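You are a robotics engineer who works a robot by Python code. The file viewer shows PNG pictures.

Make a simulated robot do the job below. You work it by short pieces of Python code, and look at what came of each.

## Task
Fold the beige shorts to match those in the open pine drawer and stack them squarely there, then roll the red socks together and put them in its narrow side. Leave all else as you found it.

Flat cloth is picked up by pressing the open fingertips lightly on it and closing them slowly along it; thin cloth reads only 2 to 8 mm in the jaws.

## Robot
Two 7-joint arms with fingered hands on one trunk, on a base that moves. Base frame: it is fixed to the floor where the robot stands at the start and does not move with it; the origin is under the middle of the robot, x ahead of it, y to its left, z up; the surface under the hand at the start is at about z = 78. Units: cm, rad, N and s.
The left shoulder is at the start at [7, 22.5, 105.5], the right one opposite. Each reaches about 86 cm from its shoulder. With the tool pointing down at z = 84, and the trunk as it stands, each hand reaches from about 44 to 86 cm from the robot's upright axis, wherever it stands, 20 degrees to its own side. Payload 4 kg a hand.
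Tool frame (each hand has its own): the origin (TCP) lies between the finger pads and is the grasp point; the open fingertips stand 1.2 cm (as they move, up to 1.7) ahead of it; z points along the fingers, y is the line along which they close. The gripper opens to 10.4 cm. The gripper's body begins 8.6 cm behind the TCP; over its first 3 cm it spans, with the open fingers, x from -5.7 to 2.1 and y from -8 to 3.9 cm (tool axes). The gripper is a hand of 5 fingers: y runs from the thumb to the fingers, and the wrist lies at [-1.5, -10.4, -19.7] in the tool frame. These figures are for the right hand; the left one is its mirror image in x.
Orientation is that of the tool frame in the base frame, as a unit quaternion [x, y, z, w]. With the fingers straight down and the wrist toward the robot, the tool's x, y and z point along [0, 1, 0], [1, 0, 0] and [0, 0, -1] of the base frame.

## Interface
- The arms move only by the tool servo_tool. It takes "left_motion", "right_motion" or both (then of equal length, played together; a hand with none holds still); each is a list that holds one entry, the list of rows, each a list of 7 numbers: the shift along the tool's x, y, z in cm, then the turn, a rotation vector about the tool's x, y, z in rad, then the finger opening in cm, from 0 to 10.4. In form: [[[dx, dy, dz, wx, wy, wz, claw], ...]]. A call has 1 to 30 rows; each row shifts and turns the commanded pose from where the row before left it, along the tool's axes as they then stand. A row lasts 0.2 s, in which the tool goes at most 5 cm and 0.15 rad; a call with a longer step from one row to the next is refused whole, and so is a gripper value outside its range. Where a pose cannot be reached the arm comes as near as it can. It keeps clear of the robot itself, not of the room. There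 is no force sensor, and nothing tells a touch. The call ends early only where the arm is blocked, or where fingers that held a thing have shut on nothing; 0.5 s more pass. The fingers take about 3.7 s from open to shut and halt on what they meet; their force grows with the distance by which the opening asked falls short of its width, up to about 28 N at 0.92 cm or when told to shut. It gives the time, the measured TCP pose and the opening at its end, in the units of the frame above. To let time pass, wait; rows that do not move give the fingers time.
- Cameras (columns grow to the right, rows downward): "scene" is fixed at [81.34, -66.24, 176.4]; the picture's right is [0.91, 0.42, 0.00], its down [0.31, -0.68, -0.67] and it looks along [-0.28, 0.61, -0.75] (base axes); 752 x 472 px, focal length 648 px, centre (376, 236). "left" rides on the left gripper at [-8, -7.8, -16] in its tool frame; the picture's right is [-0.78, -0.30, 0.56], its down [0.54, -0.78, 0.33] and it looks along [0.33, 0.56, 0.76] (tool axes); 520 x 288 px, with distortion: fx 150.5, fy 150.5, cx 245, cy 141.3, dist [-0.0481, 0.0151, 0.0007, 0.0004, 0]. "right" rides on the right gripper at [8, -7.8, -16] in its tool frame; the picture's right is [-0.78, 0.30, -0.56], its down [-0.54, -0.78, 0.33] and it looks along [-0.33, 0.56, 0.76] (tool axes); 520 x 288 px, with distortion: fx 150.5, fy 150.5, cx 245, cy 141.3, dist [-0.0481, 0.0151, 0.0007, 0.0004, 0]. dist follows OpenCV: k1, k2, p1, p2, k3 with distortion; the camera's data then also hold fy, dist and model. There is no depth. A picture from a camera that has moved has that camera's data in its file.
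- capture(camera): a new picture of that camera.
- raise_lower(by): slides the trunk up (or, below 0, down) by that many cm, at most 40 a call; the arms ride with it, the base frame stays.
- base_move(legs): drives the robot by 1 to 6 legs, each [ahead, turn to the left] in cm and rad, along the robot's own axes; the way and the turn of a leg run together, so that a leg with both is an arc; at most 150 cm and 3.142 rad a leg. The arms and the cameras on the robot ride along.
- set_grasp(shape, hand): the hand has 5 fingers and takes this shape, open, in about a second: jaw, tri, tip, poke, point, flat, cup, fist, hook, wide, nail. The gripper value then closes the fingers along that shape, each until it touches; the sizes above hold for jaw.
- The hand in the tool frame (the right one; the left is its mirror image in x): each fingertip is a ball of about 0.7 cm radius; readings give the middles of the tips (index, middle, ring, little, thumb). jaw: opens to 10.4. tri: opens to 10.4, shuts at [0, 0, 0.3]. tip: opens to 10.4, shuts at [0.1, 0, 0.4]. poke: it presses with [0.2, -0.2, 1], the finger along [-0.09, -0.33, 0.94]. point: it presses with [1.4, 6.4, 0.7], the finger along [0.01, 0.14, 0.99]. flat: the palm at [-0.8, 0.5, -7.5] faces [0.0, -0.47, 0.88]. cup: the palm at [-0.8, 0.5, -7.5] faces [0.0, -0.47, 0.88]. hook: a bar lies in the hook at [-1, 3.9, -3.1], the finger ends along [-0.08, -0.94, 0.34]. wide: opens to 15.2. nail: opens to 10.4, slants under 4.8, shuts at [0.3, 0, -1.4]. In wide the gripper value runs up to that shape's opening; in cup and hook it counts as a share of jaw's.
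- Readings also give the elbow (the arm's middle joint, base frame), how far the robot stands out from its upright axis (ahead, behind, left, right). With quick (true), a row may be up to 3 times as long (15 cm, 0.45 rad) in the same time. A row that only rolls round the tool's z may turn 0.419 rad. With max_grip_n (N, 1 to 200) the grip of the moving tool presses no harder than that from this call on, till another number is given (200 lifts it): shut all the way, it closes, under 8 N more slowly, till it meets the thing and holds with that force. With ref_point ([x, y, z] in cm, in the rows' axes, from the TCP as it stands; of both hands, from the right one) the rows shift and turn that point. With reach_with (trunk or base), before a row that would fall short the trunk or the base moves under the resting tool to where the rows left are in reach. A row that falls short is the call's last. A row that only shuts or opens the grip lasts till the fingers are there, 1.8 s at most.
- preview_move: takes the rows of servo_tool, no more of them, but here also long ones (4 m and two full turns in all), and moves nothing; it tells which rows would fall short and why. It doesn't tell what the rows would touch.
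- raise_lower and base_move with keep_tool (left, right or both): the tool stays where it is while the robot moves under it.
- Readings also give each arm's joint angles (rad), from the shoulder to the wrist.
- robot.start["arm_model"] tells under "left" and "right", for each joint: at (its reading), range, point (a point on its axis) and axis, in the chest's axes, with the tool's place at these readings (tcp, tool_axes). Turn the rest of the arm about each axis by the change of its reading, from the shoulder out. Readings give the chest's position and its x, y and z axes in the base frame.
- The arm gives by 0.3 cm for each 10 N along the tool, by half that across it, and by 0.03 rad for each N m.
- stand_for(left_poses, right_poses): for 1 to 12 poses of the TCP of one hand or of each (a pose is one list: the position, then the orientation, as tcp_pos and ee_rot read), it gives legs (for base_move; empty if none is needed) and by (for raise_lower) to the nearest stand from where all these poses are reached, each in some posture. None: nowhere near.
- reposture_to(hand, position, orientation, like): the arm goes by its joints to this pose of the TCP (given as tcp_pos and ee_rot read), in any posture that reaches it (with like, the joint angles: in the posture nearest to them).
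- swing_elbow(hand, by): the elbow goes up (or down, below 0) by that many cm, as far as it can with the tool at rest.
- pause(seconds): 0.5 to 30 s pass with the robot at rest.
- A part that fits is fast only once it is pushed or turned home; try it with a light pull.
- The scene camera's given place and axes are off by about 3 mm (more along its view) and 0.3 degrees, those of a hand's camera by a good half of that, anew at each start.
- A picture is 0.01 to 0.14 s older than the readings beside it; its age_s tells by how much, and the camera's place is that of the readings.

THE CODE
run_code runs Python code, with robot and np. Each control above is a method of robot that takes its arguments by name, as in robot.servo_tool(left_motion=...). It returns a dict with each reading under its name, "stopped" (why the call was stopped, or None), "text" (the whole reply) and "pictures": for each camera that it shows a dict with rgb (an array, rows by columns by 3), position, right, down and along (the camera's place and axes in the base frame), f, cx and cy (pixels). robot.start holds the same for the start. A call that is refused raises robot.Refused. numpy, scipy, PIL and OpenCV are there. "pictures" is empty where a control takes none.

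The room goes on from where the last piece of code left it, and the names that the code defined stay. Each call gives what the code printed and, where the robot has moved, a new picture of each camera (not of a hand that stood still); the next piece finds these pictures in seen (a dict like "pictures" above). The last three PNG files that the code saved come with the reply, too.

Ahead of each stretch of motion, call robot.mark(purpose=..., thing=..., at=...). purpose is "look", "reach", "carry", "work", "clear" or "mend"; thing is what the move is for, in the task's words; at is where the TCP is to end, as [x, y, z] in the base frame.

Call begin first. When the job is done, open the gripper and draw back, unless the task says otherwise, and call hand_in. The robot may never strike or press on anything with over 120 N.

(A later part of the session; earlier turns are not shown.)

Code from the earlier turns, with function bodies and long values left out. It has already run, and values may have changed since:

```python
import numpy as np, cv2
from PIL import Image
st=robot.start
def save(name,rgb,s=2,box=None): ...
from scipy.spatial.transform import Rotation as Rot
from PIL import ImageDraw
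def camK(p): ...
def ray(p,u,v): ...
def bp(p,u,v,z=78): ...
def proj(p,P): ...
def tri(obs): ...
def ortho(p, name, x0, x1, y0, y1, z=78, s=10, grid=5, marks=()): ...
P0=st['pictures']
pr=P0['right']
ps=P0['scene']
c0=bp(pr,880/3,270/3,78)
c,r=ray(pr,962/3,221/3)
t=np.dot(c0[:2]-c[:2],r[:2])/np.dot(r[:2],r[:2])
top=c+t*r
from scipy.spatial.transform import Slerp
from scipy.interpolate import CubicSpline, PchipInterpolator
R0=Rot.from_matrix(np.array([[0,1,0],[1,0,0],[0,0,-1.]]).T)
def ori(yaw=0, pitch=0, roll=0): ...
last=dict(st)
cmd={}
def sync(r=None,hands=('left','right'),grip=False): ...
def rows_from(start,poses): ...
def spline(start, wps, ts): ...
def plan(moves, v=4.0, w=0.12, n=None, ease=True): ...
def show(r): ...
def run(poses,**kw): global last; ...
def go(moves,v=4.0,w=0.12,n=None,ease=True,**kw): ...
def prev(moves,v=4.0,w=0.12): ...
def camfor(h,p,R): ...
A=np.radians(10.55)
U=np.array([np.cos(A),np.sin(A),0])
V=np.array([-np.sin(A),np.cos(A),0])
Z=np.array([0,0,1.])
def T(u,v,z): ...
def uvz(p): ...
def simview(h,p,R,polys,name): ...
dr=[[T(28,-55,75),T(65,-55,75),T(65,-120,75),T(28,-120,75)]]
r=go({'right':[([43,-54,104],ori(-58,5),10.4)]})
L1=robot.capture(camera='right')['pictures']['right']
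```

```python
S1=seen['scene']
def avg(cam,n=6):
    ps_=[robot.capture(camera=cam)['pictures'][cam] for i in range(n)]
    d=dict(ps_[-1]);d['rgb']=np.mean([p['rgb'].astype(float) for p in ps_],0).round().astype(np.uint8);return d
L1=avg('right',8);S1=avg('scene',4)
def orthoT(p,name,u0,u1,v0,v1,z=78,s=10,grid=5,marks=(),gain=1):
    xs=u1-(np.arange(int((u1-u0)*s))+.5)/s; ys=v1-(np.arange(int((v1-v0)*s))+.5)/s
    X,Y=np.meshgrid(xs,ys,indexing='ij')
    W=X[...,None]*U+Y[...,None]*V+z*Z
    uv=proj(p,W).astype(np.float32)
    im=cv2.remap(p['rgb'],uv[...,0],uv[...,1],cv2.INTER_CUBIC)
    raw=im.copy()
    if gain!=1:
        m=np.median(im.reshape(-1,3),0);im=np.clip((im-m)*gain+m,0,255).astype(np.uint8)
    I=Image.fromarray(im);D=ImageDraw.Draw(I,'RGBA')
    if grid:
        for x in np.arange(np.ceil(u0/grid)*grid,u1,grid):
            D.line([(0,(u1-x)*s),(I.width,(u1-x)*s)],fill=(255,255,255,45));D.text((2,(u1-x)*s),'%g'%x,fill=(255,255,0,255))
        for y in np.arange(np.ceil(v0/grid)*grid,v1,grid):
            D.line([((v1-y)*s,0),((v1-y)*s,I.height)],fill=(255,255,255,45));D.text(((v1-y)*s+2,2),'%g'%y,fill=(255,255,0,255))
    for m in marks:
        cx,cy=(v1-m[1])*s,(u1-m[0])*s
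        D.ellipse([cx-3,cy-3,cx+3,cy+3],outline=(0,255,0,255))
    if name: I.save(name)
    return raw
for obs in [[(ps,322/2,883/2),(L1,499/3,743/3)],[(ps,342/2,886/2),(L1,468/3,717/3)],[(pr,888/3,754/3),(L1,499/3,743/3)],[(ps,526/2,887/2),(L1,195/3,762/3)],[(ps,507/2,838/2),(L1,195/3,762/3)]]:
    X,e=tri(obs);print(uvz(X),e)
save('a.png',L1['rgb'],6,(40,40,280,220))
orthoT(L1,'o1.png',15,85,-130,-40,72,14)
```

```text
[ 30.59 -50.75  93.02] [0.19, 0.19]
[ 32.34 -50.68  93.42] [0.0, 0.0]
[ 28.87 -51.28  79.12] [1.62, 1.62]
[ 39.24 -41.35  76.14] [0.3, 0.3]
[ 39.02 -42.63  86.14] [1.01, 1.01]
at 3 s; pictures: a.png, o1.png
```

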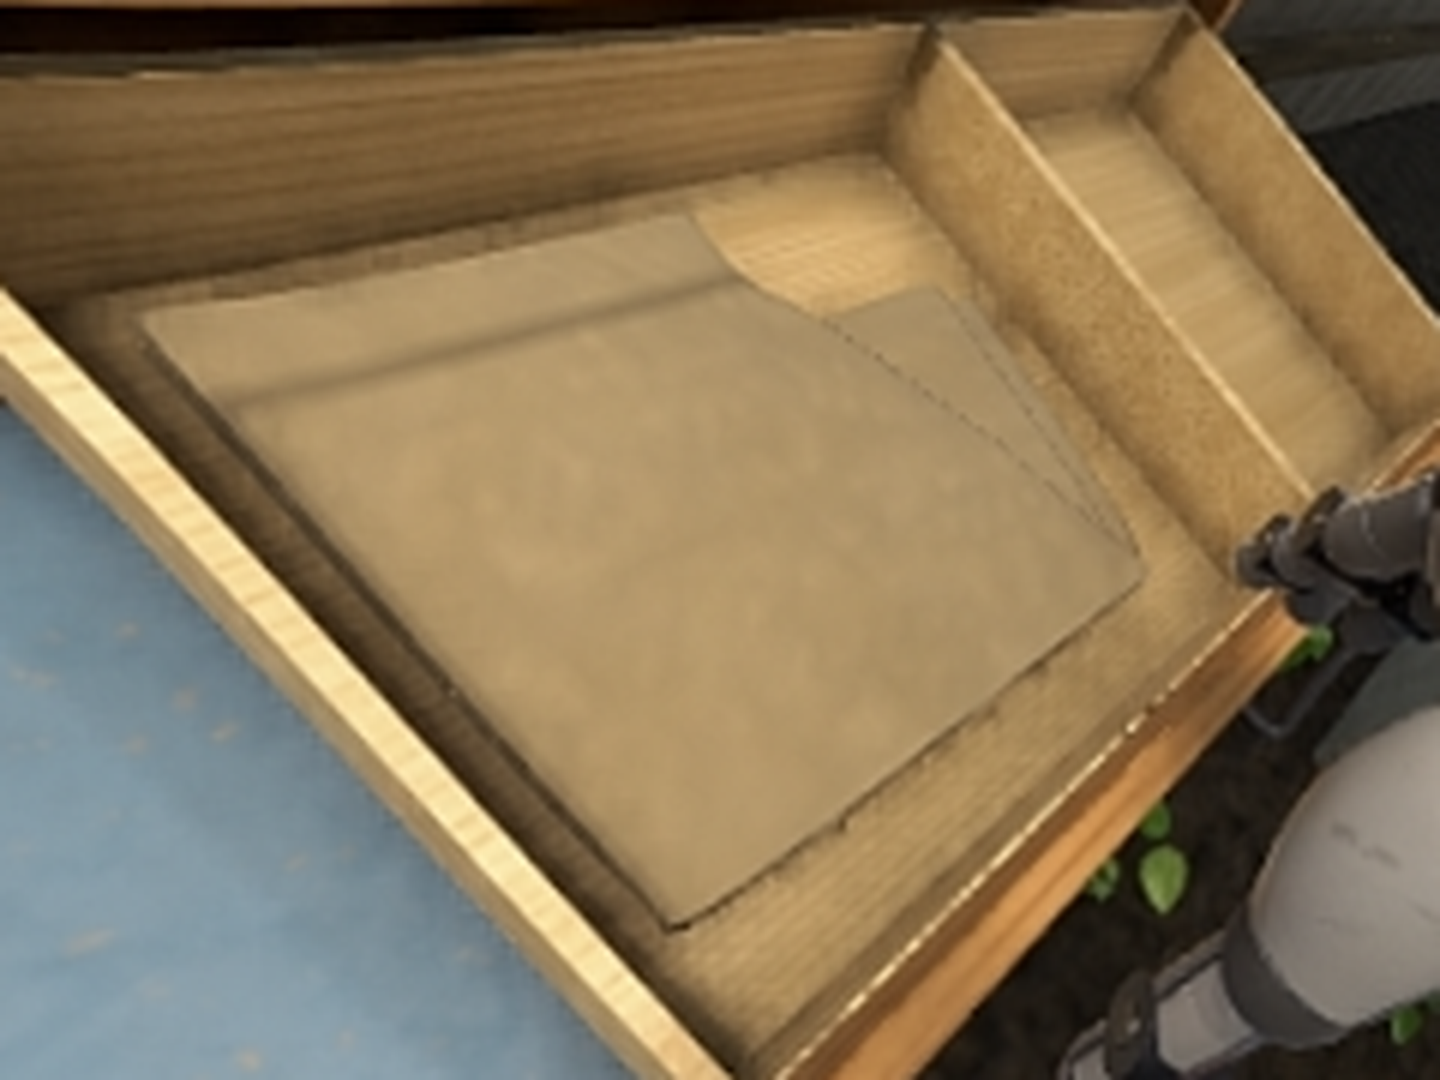

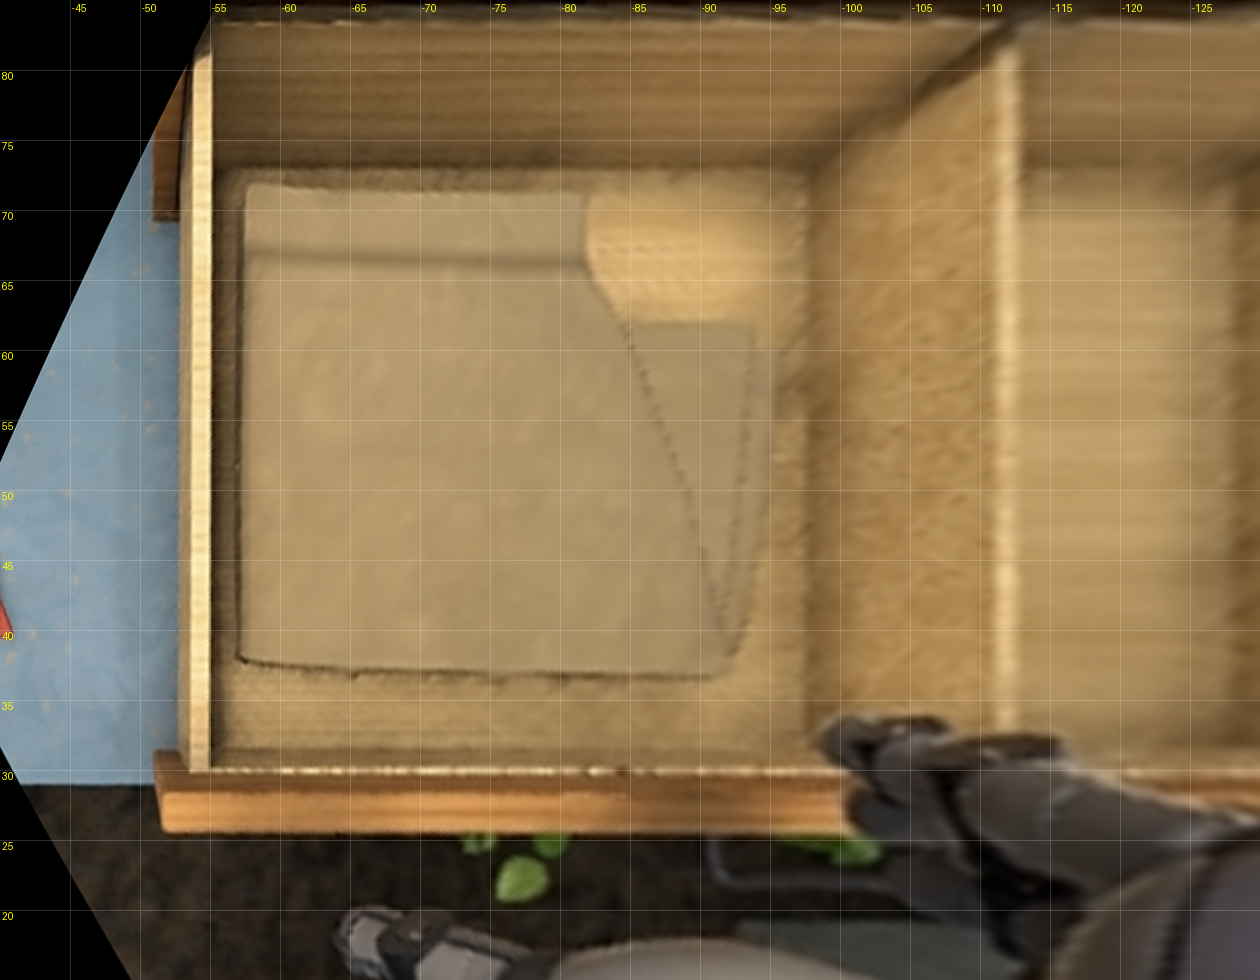

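```python
print('cam',uvz(L1['position']))
for obs in [[(ps,130+372/8,410+482/8),(L1,484/3,686/3)],[(ps,130+420/8,410+486/8),(L1,496/3,672/3)]]:
    X,e=tri(obs);print('rim',uvz(X),e)
print('dresser side bottom front',uvz(bp(L1,80/3,329/3,78)))
for z in(93,94,95): print('top right front',uvz(bp(L1,752/3,102/3,z)),uvz(bp(L1,100/3,122/3,z)))
print('post foot',uvz(bp(L1,715/3,688/3,0)))
for uv in[(290,168),(260,160),(315,150),(198,275),(221,284)]:print(uv,uvz(bp(S1,*uv,0)))
orthoT(L1,'o1.png',20,75,-115,-45,80.5,18)
orthoT(S1,'o2.png',25,105,-50,72,78.3,11)
orthoT(S1,'o3.png',-120,110,-60,260,0,4,grid=20)
```

```text
cam [ 36.48 -49.73 119.23]
rim [ 32.18 -52.2   87.68] [0.22, 0.22]
rim [ 32.91 -52.65  88.74] [0.79, 0.79]
dresser side bottom front [ 65.   -50.78  78.  ]
top right front [  65.92 -120.73   93.  ] [ 64.44 -55.94  93.  ]
top right front [  64.8  -118.02   94.  ] [ 63.37 -55.7   94.  ]
top right front [  63.68 -115.31   95.  ] [ 62.31 -55.47  95.  ]
post foot [-26.42 -95.69   0.  ]
(290, 168) [-12.62 100.04   0.  ]
(260, 160) [-26.05 101.66   0.  ]
(315, 150) [ -6.19 112.99   0.  ]
(198, 275) [-25.6   40.37  -0.  ]
(221, 284) [-16.32  38.64   0.  ]
at 3 s; pictures: o1.png, o2.png, o3.png
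```

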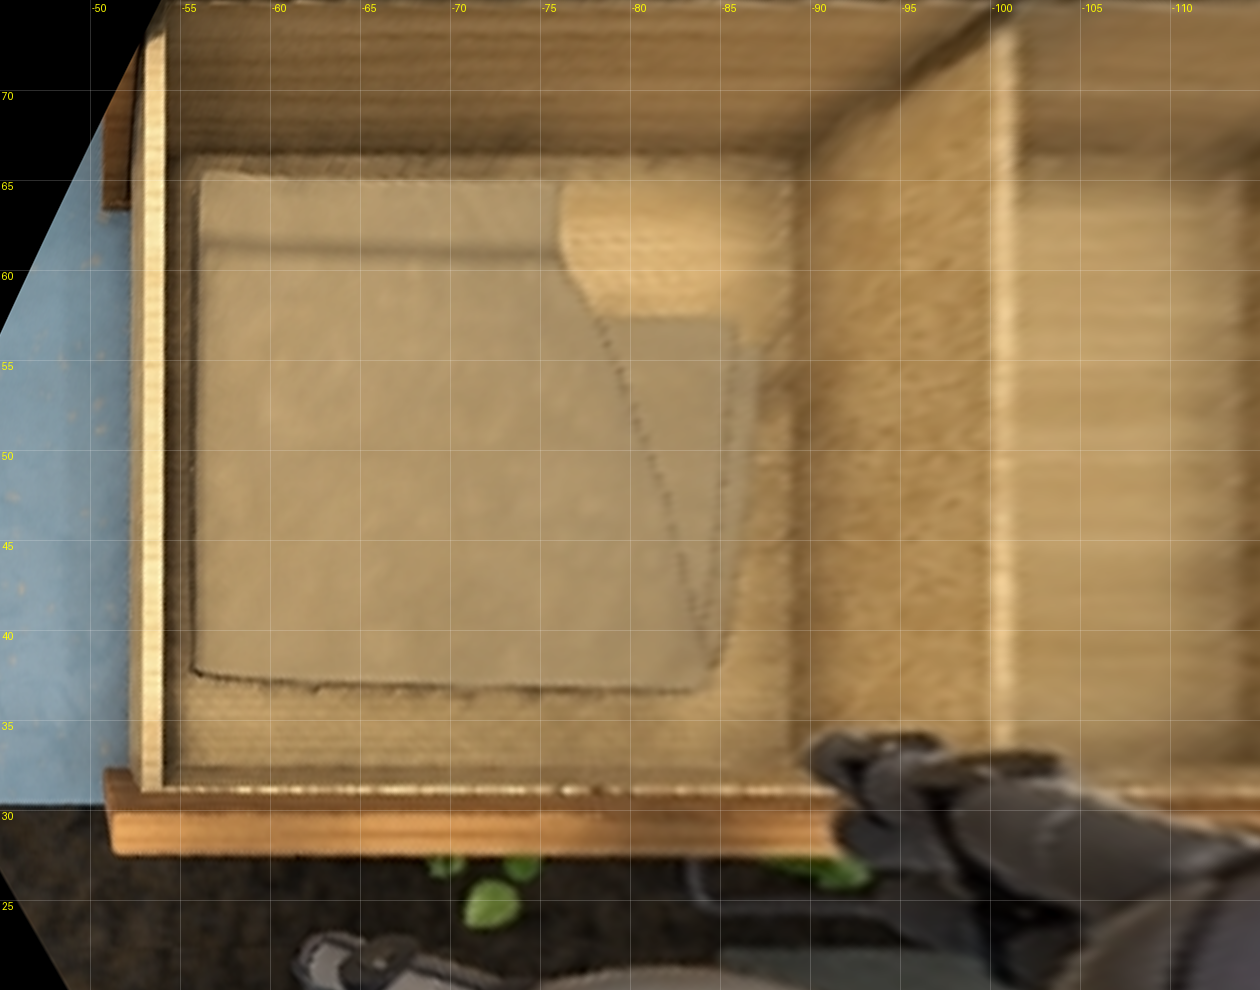

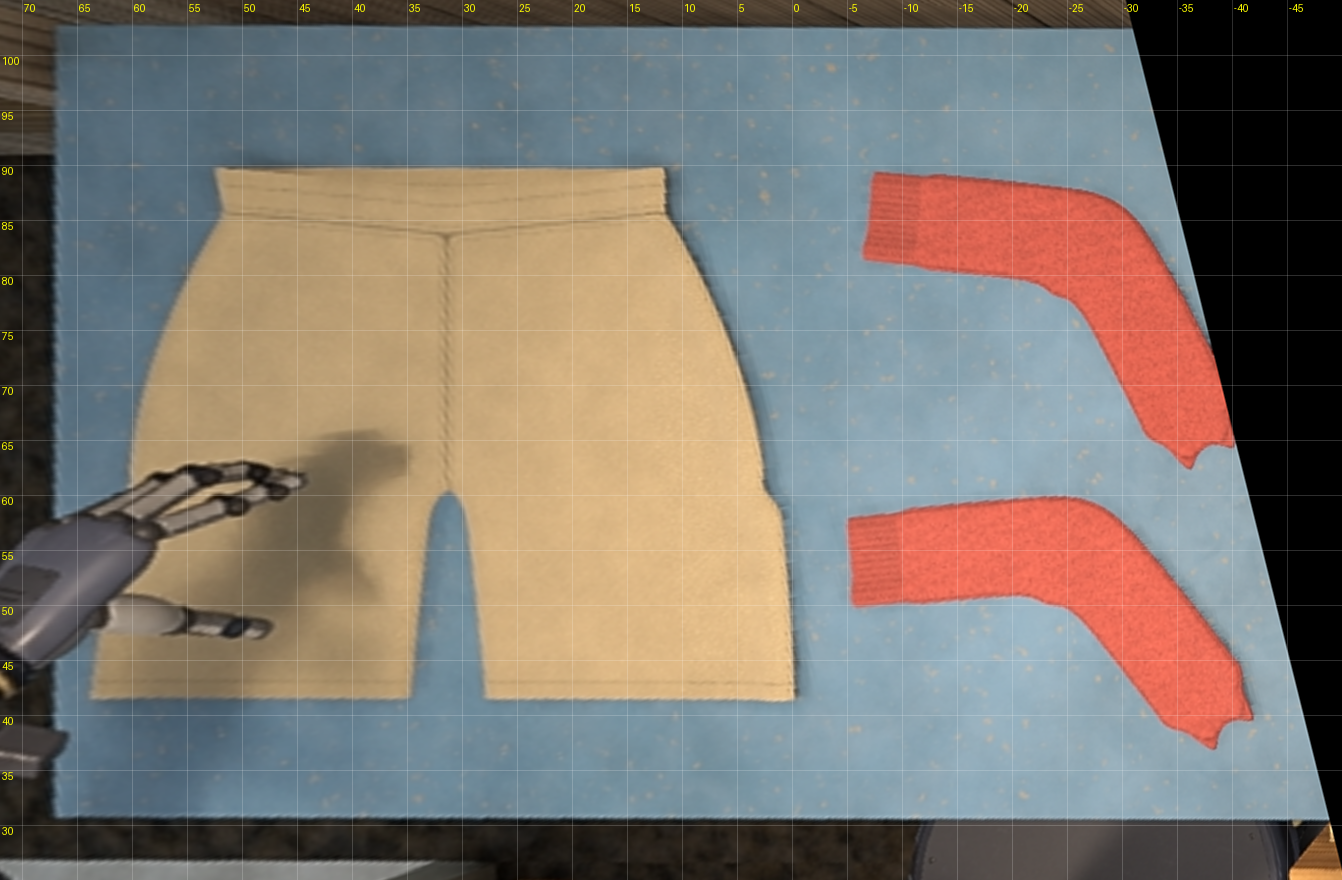

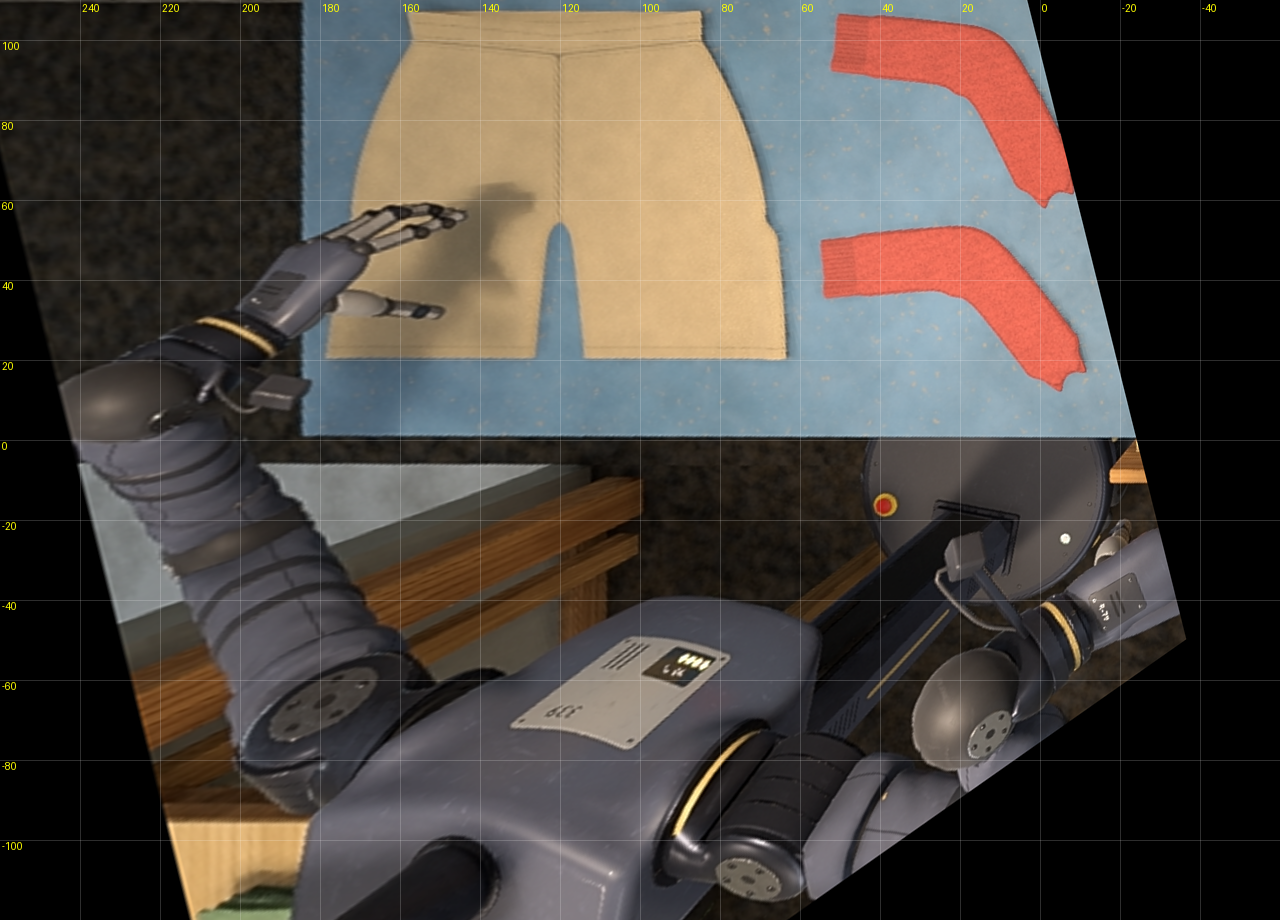

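```python
def persp(p,name,yaw,pitch,f=450,W=1200,H=900):
    a=np.radians(yaw)+A;b=np.radians(pitch)
    al=np.array([np.cos(a)*np.cos(b),np.sin(a)*np.cos(b),np.sin(b)]);rt=np.array([np.sin(a),-np.cos(a),0]);dn=np.cross(al,rt)
    X,Y=np.meshgrid((np.arange(W)-W/2)/f,(np.arange(H)-H/2)/f)
    D=al+X[...,None]*rt+Y[...,None]*dn
    uv=proj(p,p['position']+100*D).astype(np.float32)
    Image.fromarray(cv2.remap(p['rgb'],uv[...,0],uv[...,1],cv2.INTER_CUBIC)).save(name)
persp(L1,'a.png',-115,-25)
save('b.png',S1['rgb'],4,(0,0,340,320))
orthoT(L1,'o3.png',-150,110,-260,20,0,4,grid=20)
for z in(74,78,90):
  print(z,[uvz(bp(S1,*uv,z)) for uv in[(0,90),(25,95),(195,35),(225,0)]])
```

```text
74 [array([-63.43,  34.96,  74.  ]), array([-55.7 ,  34.61,  74.  ]), array([-24.69,  72.44,  74.  ]), array([-24.14,  93.54,  74.  ])]
78 [array([-58.31,  30.47,  78.  ]), array([-50.88,  30.14,  78.  ]), array([-21.07,  66.48,  78.  ]), array([-20.55,  86.76,  78.  ])]
90 [array([-42.92,  17.  ,  90.  ]), array([-36.4,  16.7,  90. ]), array([-10.23,  48.62,  90.  ]), array([-9.77, 66.42, 90.  ])]
at 3 s; pictures: a.png, b.png, o3.png
```

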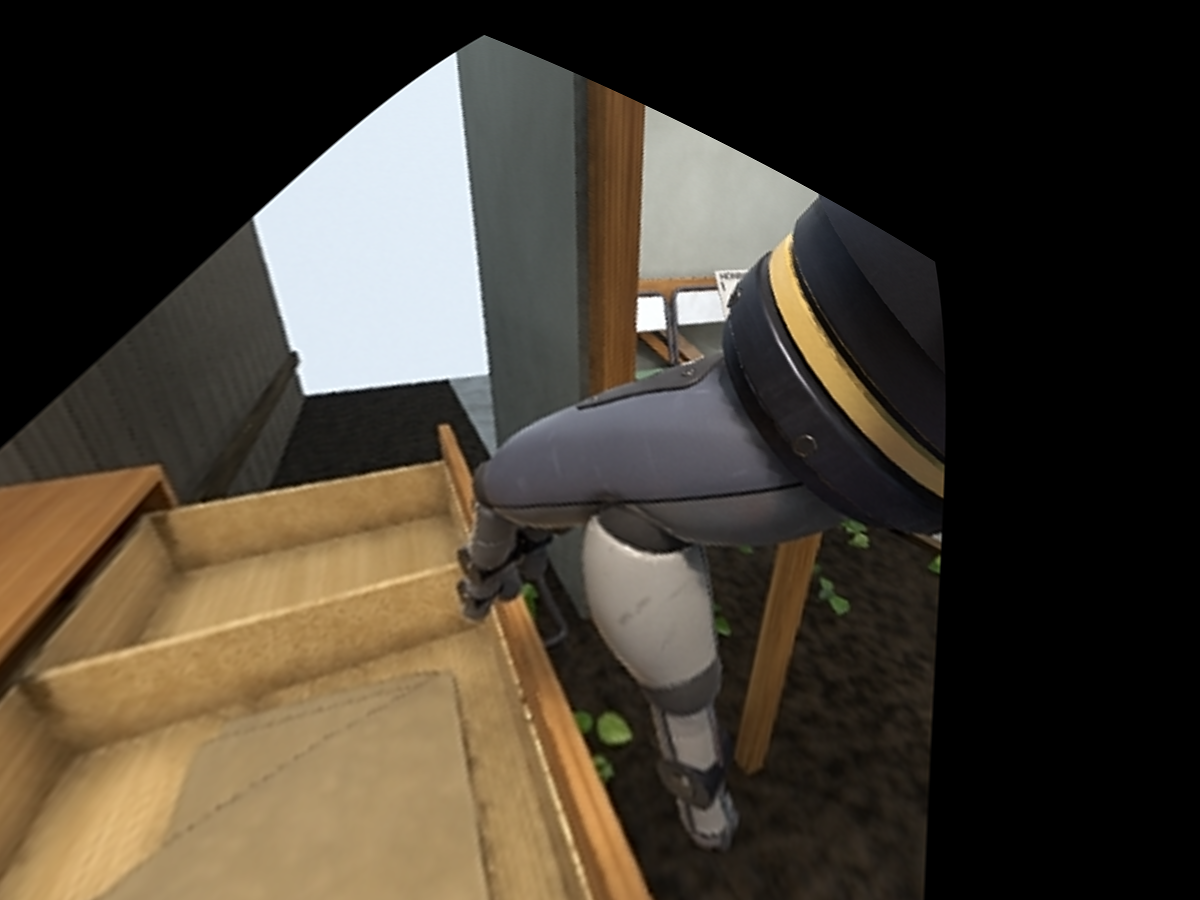

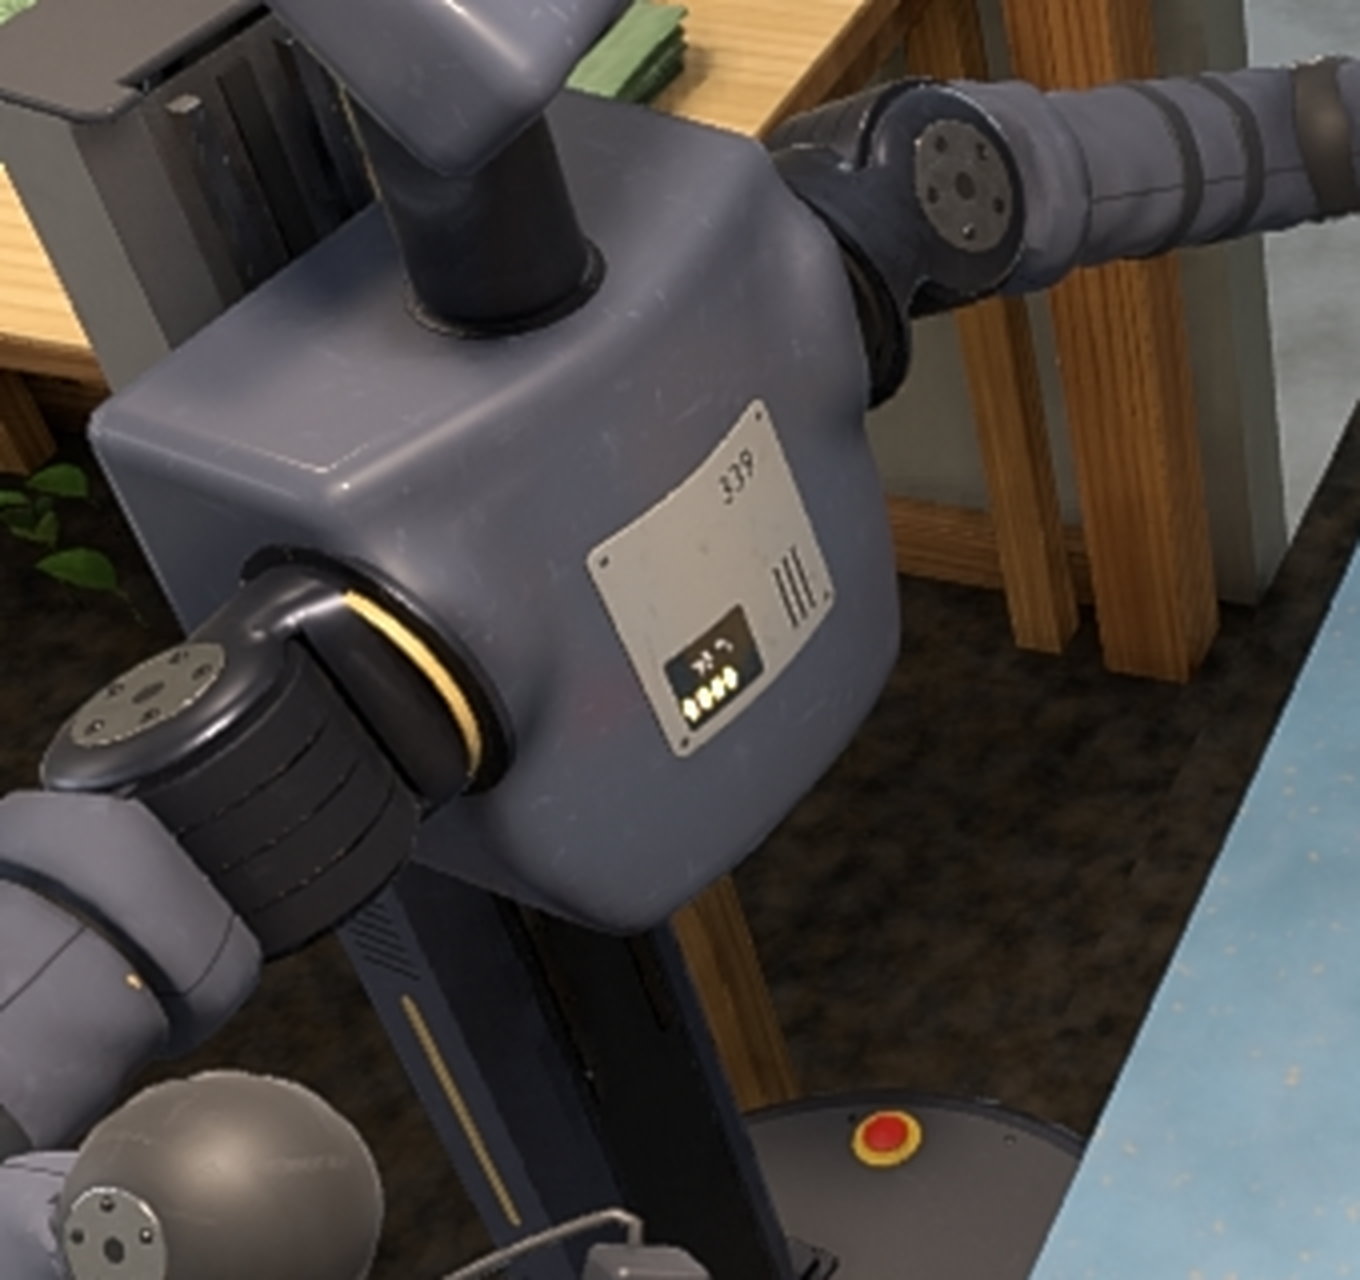

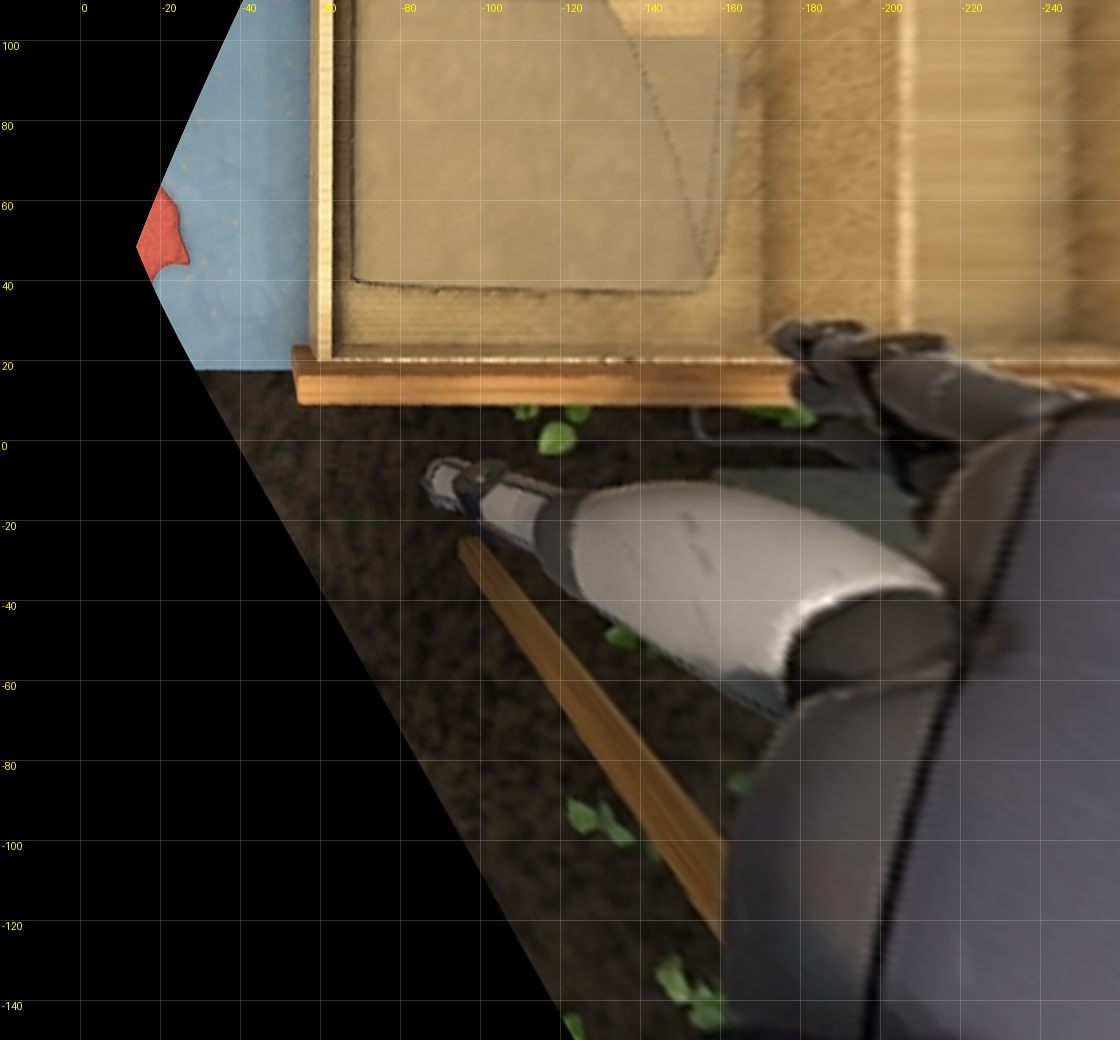

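```python
AD=np.degrees(A)
def oT(yaw=0,pitch=0,roll=0): return ori(yaw+AD,pitch,roll)
def basepose(r=None):
    r=r or last;x,y,h=r['robot x, y, heading'];q=uvz(np.array([x,y,0]));return q[0],q[1],np.degrees(h)-AD
def virt(p,R,vb):
    # pose seen from a virtual stand vb=(u,v,heading deg in the table frame) -> same pose relative to the present stand
    u,v,h=basepose();d=Rot.from_euler('z',h-vb[2],degrees=True)
    return T(u,v,0)+d.apply(np.asarray(p)-T(vb[0],vb[1],0)),d*R
def vprev(seq,verbose=True):
    # seq: list of (stand,{hand:(p,R)})
    poses={}
    for vb,d in seq:
        for h,(p,R) in d.items():
            q,S=virt(p,R,vb);poses.setdefault(h,[]).append((q,S,cmd[h][2]))
    r=robot.preview_move(**{h+'_motion':[rows_from(cmd[h],ps_)] for h,ps_ in poses.items()})
    if verbose:print('\n'.join(l for l in r['text'].split('\n') if 'fingertips' not in l))
    return r
for yaw in(90,70,50):
  for b0,b1 in[((8,14,90),(8,-28,90)),((8,20,90),(8,-34,90))]:
    D=b0[1]-b1[1]
    seq=[(b0,{'left':(T(44,58,90),oT(yaw)),'right':(T(80,45,95),oT(yaw))}),
     (b0,{'left':(T(44,61,79.3),oT(yaw)),'right':(T(87,50,79.3),oT(yaw))}),
     (b0,{'left':(T(44,31.5+D/2,92),oT(yaw,10)),'right':(T(87,31.5+D/2,86),oT(yaw,10))}),
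     (b1,{'left':(T(44,2,81),oT(yaw,20)),'right':(T(87,13,81),oT(yaw,20))})]
    print(yaw,b0,b1);r=vprev(seq)
print(r.keys())
```

```text
90 (8, 14, 90) (8, -28, 90)
left hand would fall short: row 1, 2, 3, 4 (row 1: the arm would meet the robot's body; short by 12.4 cm and 0.0 rad; no clear posture reaches the last pose from here; with reach_with the robot looks for a place from which the rows are in reach)
right hand would fall short: row 4 (row 4: joint 3, 5 at its end (1 is at the shoulder); short by 0.8 cm and 0.017 rad; another posture of the arm reaches the last pose; with reach_with the robot looks for a place from which the rows are in reach)
90 (8, 20, 90) (8, -34, 90)
left hand would fall short: row 1, 2, 3, 4 (row 1: the arm would meet the robot's body; short by 13.2 cm and 0.0 rad; no clear posture reaches the last pose from here; with reach_with the robot looks for a place from which the rows are in reach)
70 (8, 14, 90) (8, -28, 90)
left hand would fall short: row 1, 2, 3, 4 (row 1: the arm would meet the robot's body; short by 9.2 cm and 0.035 rad; no clear posture reaches the last pose from here; with reach_with the robot looks for a place from which the rows are in reach)
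70 (8, 20, 90) (8, -34, 90)
left hand would fall short: row 1, 2, 3, 4 (row 1: the arm would meet the robot's body; short by 10.1 cm and 0.035 rad; no clear posture reaches the last pose from here; with reach_with the robot looks for a place from which the rows are in reach)
50 (8, 14, 90) (8, -28, 90)
left hand would fall short: row 1, 2, 3, 4 (row 1: the arm would meet the robot's body; short by 6.4 cm and 0.052 rad; no clear posture reaches the last pose from here; it does with the tool turned by [-0.506, -0.052, -0.122] rad about the base axes; with reach_with the robot looks for a place from which the rows are in reach)
50 (8, 20, 90) (8, -34, 90)
left hand would fall short: row 1, 2, 3, 4 (row 1: the arm would meet the robot's body; short by 6.9 cm and 0.052 rad; no clear posture reaches the last pose from here; it does with the tool turned by [-0.192, 0.157, -0.087] rad about the base axes; with reach_with the robot looks for a place from which the rows are in reach)
dict_keys(['stopped', 'text', 'left hand would fall short', 'left fingertips at the last pose, as now bent (base frame)', 'right fingertips at the last pose, as now bent (base frame)', 'pictures'])
at 3 s; pictures: scene
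```

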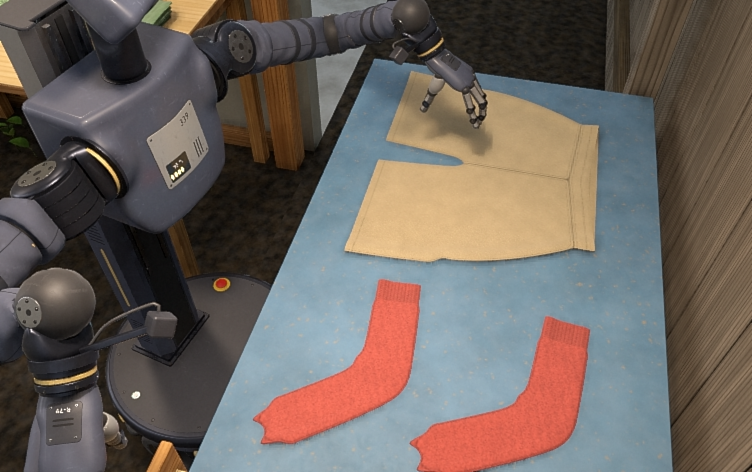

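```python
import time
def ok1(h,seq):
    r=robot.preview_move(**{h+'_motion':[rows_from(cmd[h],[(np.array(p,float),R,cmd[h][2]) for p,R in seq])]})
    t=r['text']
    if 'fall short' not in t: return 'Y'
    if 'another posture' in t: return 'p'
    if 'trunk' in t.split('with reach_with')[0]: return 't'
    return '.'
t0=time.time()
for yaw in(-120,-90,-60,-30,0,30,60):
    print('yaw',yaw,' left= 10 0 -10 -20 -30')
    for x in(26,34,42,50,60):
        print(x,' '.join(ok1('left',[([50,25,88],ori(yaw/2)),([x,y,80],ori(yaw))]) for y in(10,0,-10,-20,-30)))
    if time.time()-t0>150:break
print(time.time()-t0)
```

```text
yaw -120  left= 10 0 -10 -20 -30
26 Y Y Y Y Y
34 Y Y Y Y Y
42 Y Y Y Y .
50 Y Y Y Y .
60 Y Y t . .
yaw -90  left= 10 0 -10 -20 -30
26 t Y Y Y Y
34 Y Y Y Y Y
42 Y Y Y Y Y
50 Y Y Y Y .
60 Y Y Y Y .
yaw -60  left= 10 0 -10 -20 -30
26 t t Y Y .
34 Y Y Y Y Y
42 Y Y Y Y Y
50 Y Y Y Y Y
60 Y Y Y Y .
yaw -30  left= 10 0 -10 -20 -30
26 t t t t .
34 t Y Y Y .
42 Y Y Y Y .
50 Y Y Y Y .
60 Y Y Y Y .
yaw 0  left= 10 0 -10 -20 -30
26 t t t . .
34 t Y Y Y .
42 Y Y Y Y .
50 Y Y Y Y .
60 Y Y Y Y .
yaw 30  left= 10 0 -10 -20 -30
26 t t t . .
34 Y Y Y . .
42 Y Y Y . .
50 Y Y Y . .
60 Y Y Y . .
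yaw 60  left= 10 0 -10 -20 -30
26 p p t . .
34 p p Y . .
42 Y Y Y . .
50 Y Y Y . .
60 Y Y . . .
25.00284433364868
at 3 s; pictures: scene
```

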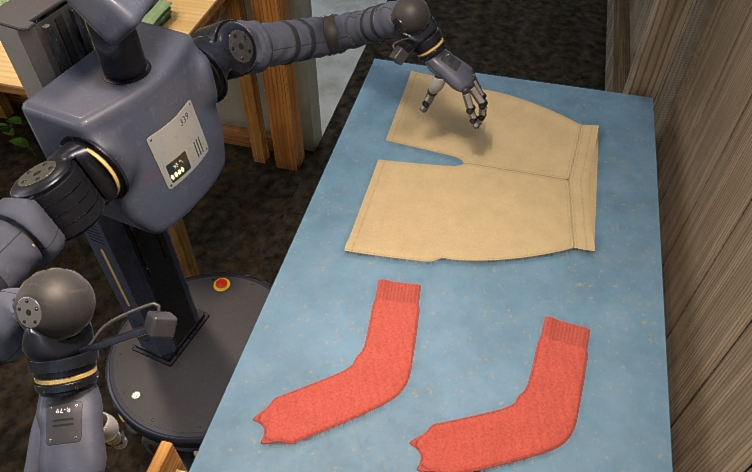

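```python
def foldseq(b0,b1,yl,yr,rr=0,pr_=15,vm=31.5):
    seq=[(b0,{'left':(T(50,45,90),oT((yl+b0[2])/2)),'right':(T(70,10,98),oT(yr/2))}),
     (b0,{'left':(T(44,61,86),oT(yl)),'right':(T(86,50,86),oT(yr))}),
     (b0,{'left':(T(44,61,79.3),oT(yl)),'right':(T(86.5,50,79.3),oT(yr))}),
     (b0,{'left':(T(44,48,95),oT(yl)),'right':(T(86.5,42,90),oT(yr,pr_/2))}),
     (b0,{'left':(T(44,vm,100),oT(yl)),'right':(T(86.5,vm,93),oT(yr,pr_))}),
     (b1,{'left':(T(44,vm,100),oT(yl)),'right':(T(86.5,vm,93),oT(yr,pr_))}),
     (b1,{'left':(T(44,15,94),oT(yl)),'right':(T(86.5,21,89),oT(yr,pr_))}),
     (b1,{'left':(T(44,2,81),oT(yl)),'right':(T(86.5,13,81),oT(yr,pr_))})]
    return seq
for b0,b1,yl,yr in[((12,5,50),(12,5,22),-90,60),((12,8,48),(12,8,22),-90,70),((12,8,48),(12,8,22),-70,70),((14,10,45),(14,10,15),-90,80),((14,10,45),(14,10,15),-90,90),((6,12,55),(6,12,25),-70,60),((12,8,48),(12,8,22),0,0),((14,10,45),(14,10,15),0,0)]:
    print('---',b0,b1,yl,yr);vprev(foldseq(b0,b1,yl,yr))
```

```text
--- (12, 5, 50) (12, 5, 22) -90 60
left hand would fall short: row 2, 3 (row 2: the arm is stretched; short by 2.0 cm and 0.14 rad; another posture of the arm reaches the last pose; with reach_with the robot looks for a place from which the rows are in reach)
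right hand would fall short: row 2, 3, 4 (row 2: the arm is stretched; short by 2.1 cm and 0.017 rad; another posture of the arm reaches the last pose; with reach_with the robot looks for a place from which the rows are in reach)
--- (12, 8, 48) (12, 8, 22) -90 70
right hand would fall short: row 2, 3, 4 (row 2: the arm is stretched; short by 1.8 cm and 0.017 rad; another posture of the arm reaches the last pose; with reach_with the robot looks for a place from which the rows are in reach)
--- (12, 8, 48) (12, 8, 22) -70 70
right hand would fall short: row 2, 3, 4 (row 2: the arm is stretched; short by 1.8 cm and 0.017 rad; another posture of the arm reaches the last pose; with reach_with the robot looks for a place from which the rows are in reach)
--- (14, 10, 45) (14, 10, 15) -90 80
right hand would fall short: row 2, 3, 4, 6 (row 2: the arm is stretched; short by 1.3 cm and 0.017 rad; another posture of the arm reaches the last pose; with reach_with the robot looks for a place from which the rows are in reach)
--- (14, 10, 45) (14, 10, 15) -90 90
right hand would fall short: row 2, 3, 4, 6, 7 (row 2: the arm is stretched; short by 2.8 cm and 0.052 rad; another posture of the arm reaches the last pose; with reach_with the robot looks for a place from which the rows are in reach)
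--- (6, 12, 55) (6, 12, 25) -70 60
left hand would fall short: row 2, 3 (row 2: the arm is stretched; short by 1.0 cm and 0.052 rad; another posture of the arm reaches the last pose; with reach_with the robot looks for a place from which the rows are in reach)
right hand would fall short: row 2, 3 (row 2: the arm is stretched; short by 0.7 cm and 0.0 rad; another posture of the arm reaches the last pose; with reach_with the robot looks for a place from which the rows are in reach)
--- (12, 8, 48) (12, 8, 22) 0 0
right hand would fall short: row 2, 3, 4 (row 2: the arm is stretched; short by 2.1 cm and 0.0 rad; another posture of the arm reaches the last pose; with reach_with the robot looks for a place from which the rows are in reach)
--- (14, 10, 45) (14, 10, 15) 0 0
left hand would fall short: row 7, 8 (row 7: joint 4 at its end (1 is at the shoulder); short by 15.4 cm and 0.0 rad; the last pose is in reach with the trunk moved by -20.0 cm; with reach_with the robot looks for a place from which the rows are in reach)
right hand would fall short: row 2, 3 (row 2: the arm is stretched; short by 0.5 cm and 0.0 rad; another posture of the arm reaches the last pose; with reach_with the robot looks for a place from which the rows are in reach)
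at 3 s; pictures: scene
```

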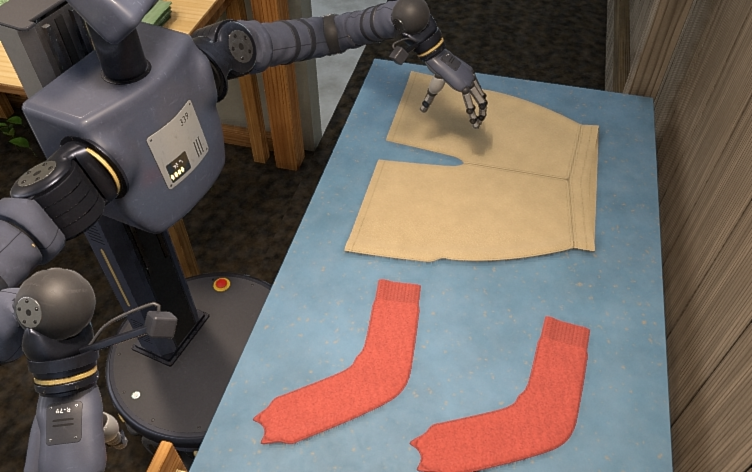

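```python
c,rr=ray(S1,160,234)
for y in(-14,-10,-6):print(c+rr*(y-c[1])/rr[1])
print('\n---');vprev(foldseq((14,13,50),(14,13,20),-90,75))
tp=T(19,-44,103);tR=oT(-52,8)
polys=[[T(30.5,-120,78),T(30.5,67,78),T(103,67,78),T(103,-120,78)],[T(33,-20,0),T(45,-20,0),T(45,40,0),T(33,40,0)],[T(37,-56,80),T(65,-56,80),T(65,-87,80),T(37,-87,80)]]
simview('right',tp,tR,polys,'a.png')
prev({'right':[(tp,tR,10.4)]});
```

```text
[ 16.79 -14.    93.66]
[ 11.84 -10.    87.33]
[ 6.9  -6.   80.99]

---
every row is in reach
7 right hand would fall short: row 6, 7 (row 6: joint 4, 6 at its end (1 is at the shoulder); short by 2.4 cm and 0.035 rad; the last pose is in reach with the trunk moved by -5.0 cm; with reach_with the robot looks for a place from which the rows are in reach)
right fingertips at the last pose, as now bent (base frame): [[31.5, -43.2, 103.5], [30.4, -44.5, 103.4], [29.3, -45.8, 103.8], [27.9, -46.6, 105.7], [22.4, -36.0, 102.0]]
at 3 s; pictures: scene, a.png
```

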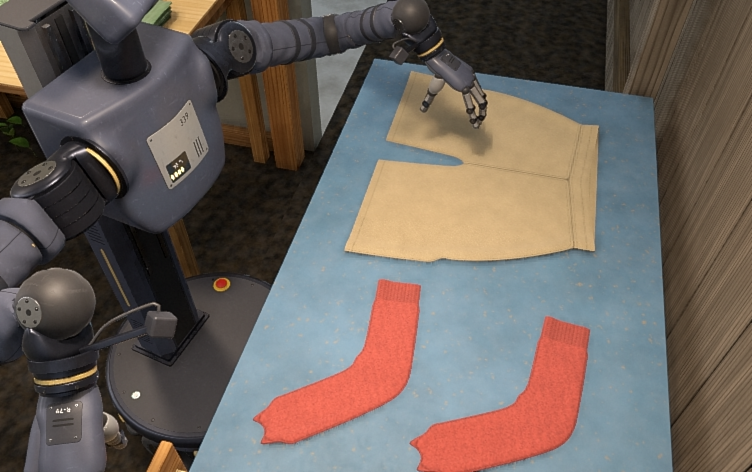

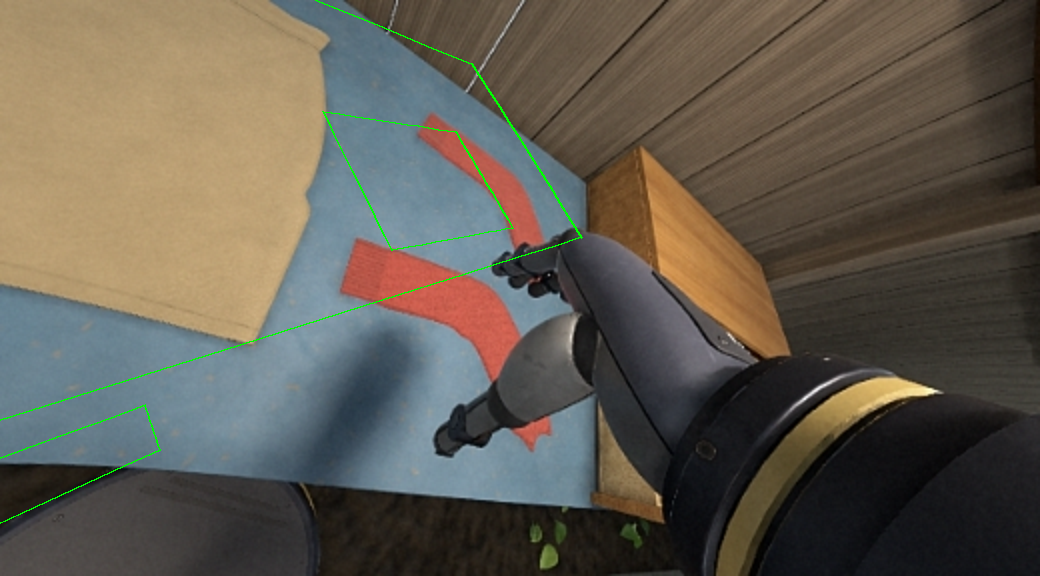

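```python
tp=T(22,-47,100.5);tR=oT(-48,8)
r=prev({'right':[(tp,tR,10.4)]})
if 'fall short' not in r['text']:
    robot.mark(purpose='look',thing='free floor under the table, on the way to the beige shorts',at=list(tp))
    go({'right':[(tp,tR,10.4)]})
    L2=avg('right',6)
    save('a.png',L2['rgb'],3)
    orthoT(L2,'o1.png',-10,70,-160,50,0,6,grid=10)
```

```text
6 right hand would fall short: row 6 (row 6: joint 4 at its end (1 is at the shoulder); short by 1.9 cm and 0.035 rad; the last pose is in reach with the trunk moved by -5.0 cm; with reach_with the robot looks for a place from which the rows are in reach)
right fingertips at the last pose, as now bent (base frame): [[35.2, -45.2, 101.0], [34.3, -46.7, 100.9], [33.2, -48.0, 101.3], [31.9, -48.9, 103.1], [25.6, -38.7, 99.5]]
at 3 s; pictures: scene
```

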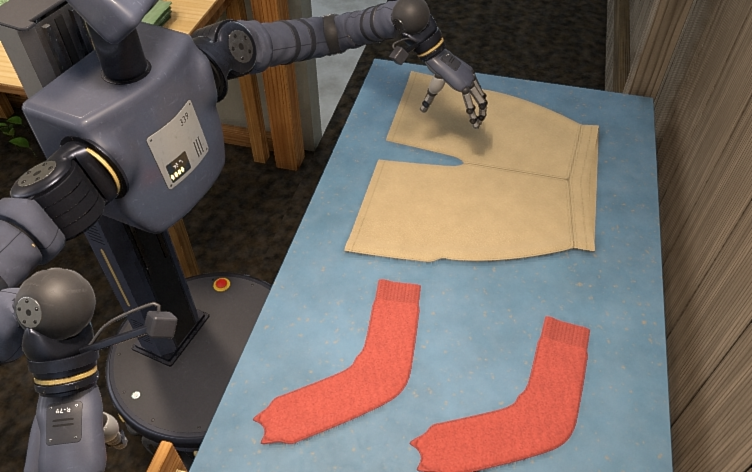

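```python
tp=T(21,-52,104);tR=oT(-48,4)
r=prev({'right':[(tp,tR,10.4)]})
if 'fall short' not in r['text']:
    robot.mark(purpose='look',thing='free floor under the table, on the way to the beige shorts',at=list(tp))
    go({'right':[(tp,tR,10.4)]})
    L2=avg('right',6)
    save('a.png',L2['rgb'],3)
    orthoT(L2,'o1.png',-10,70,-160,50,0,6,grid=10)
```

```text
5 every row is in reach
right fingertips at the last pose, as now bent (base frame): [[35.2, -50.4, 104.1], [34.2, -51.8, 104.0], [33.2, -53.1, 104.4], [32.0, -54.1, 106.3], [25.5, -43.7, 103.4]]
t 4.7 stopped None
left [49.17 39.9  91.35] err [ 0.    0.   -0.03] rot 0.000 grip 10.37 q [ 0.48  1.16 -0.04  2.02  1.11 -1.56  0.43] elbow [14.9, 52.7, 94.6]
right [ 30.13 -47.29 103.9 ] err [-0.04 -0.01 -0.1 ] rot 0.006 grip 10.37 q [ 2.11  1.84 -1.24  2.35  1.39 -1.94  0.94] elbow [0.7, -54.8, 102.5]
base [0.41, -0.18, 0.001] chest [0.01, -0.0, 105.45]
at 5 s; pictures: scene, right, a.png, o1.png
```

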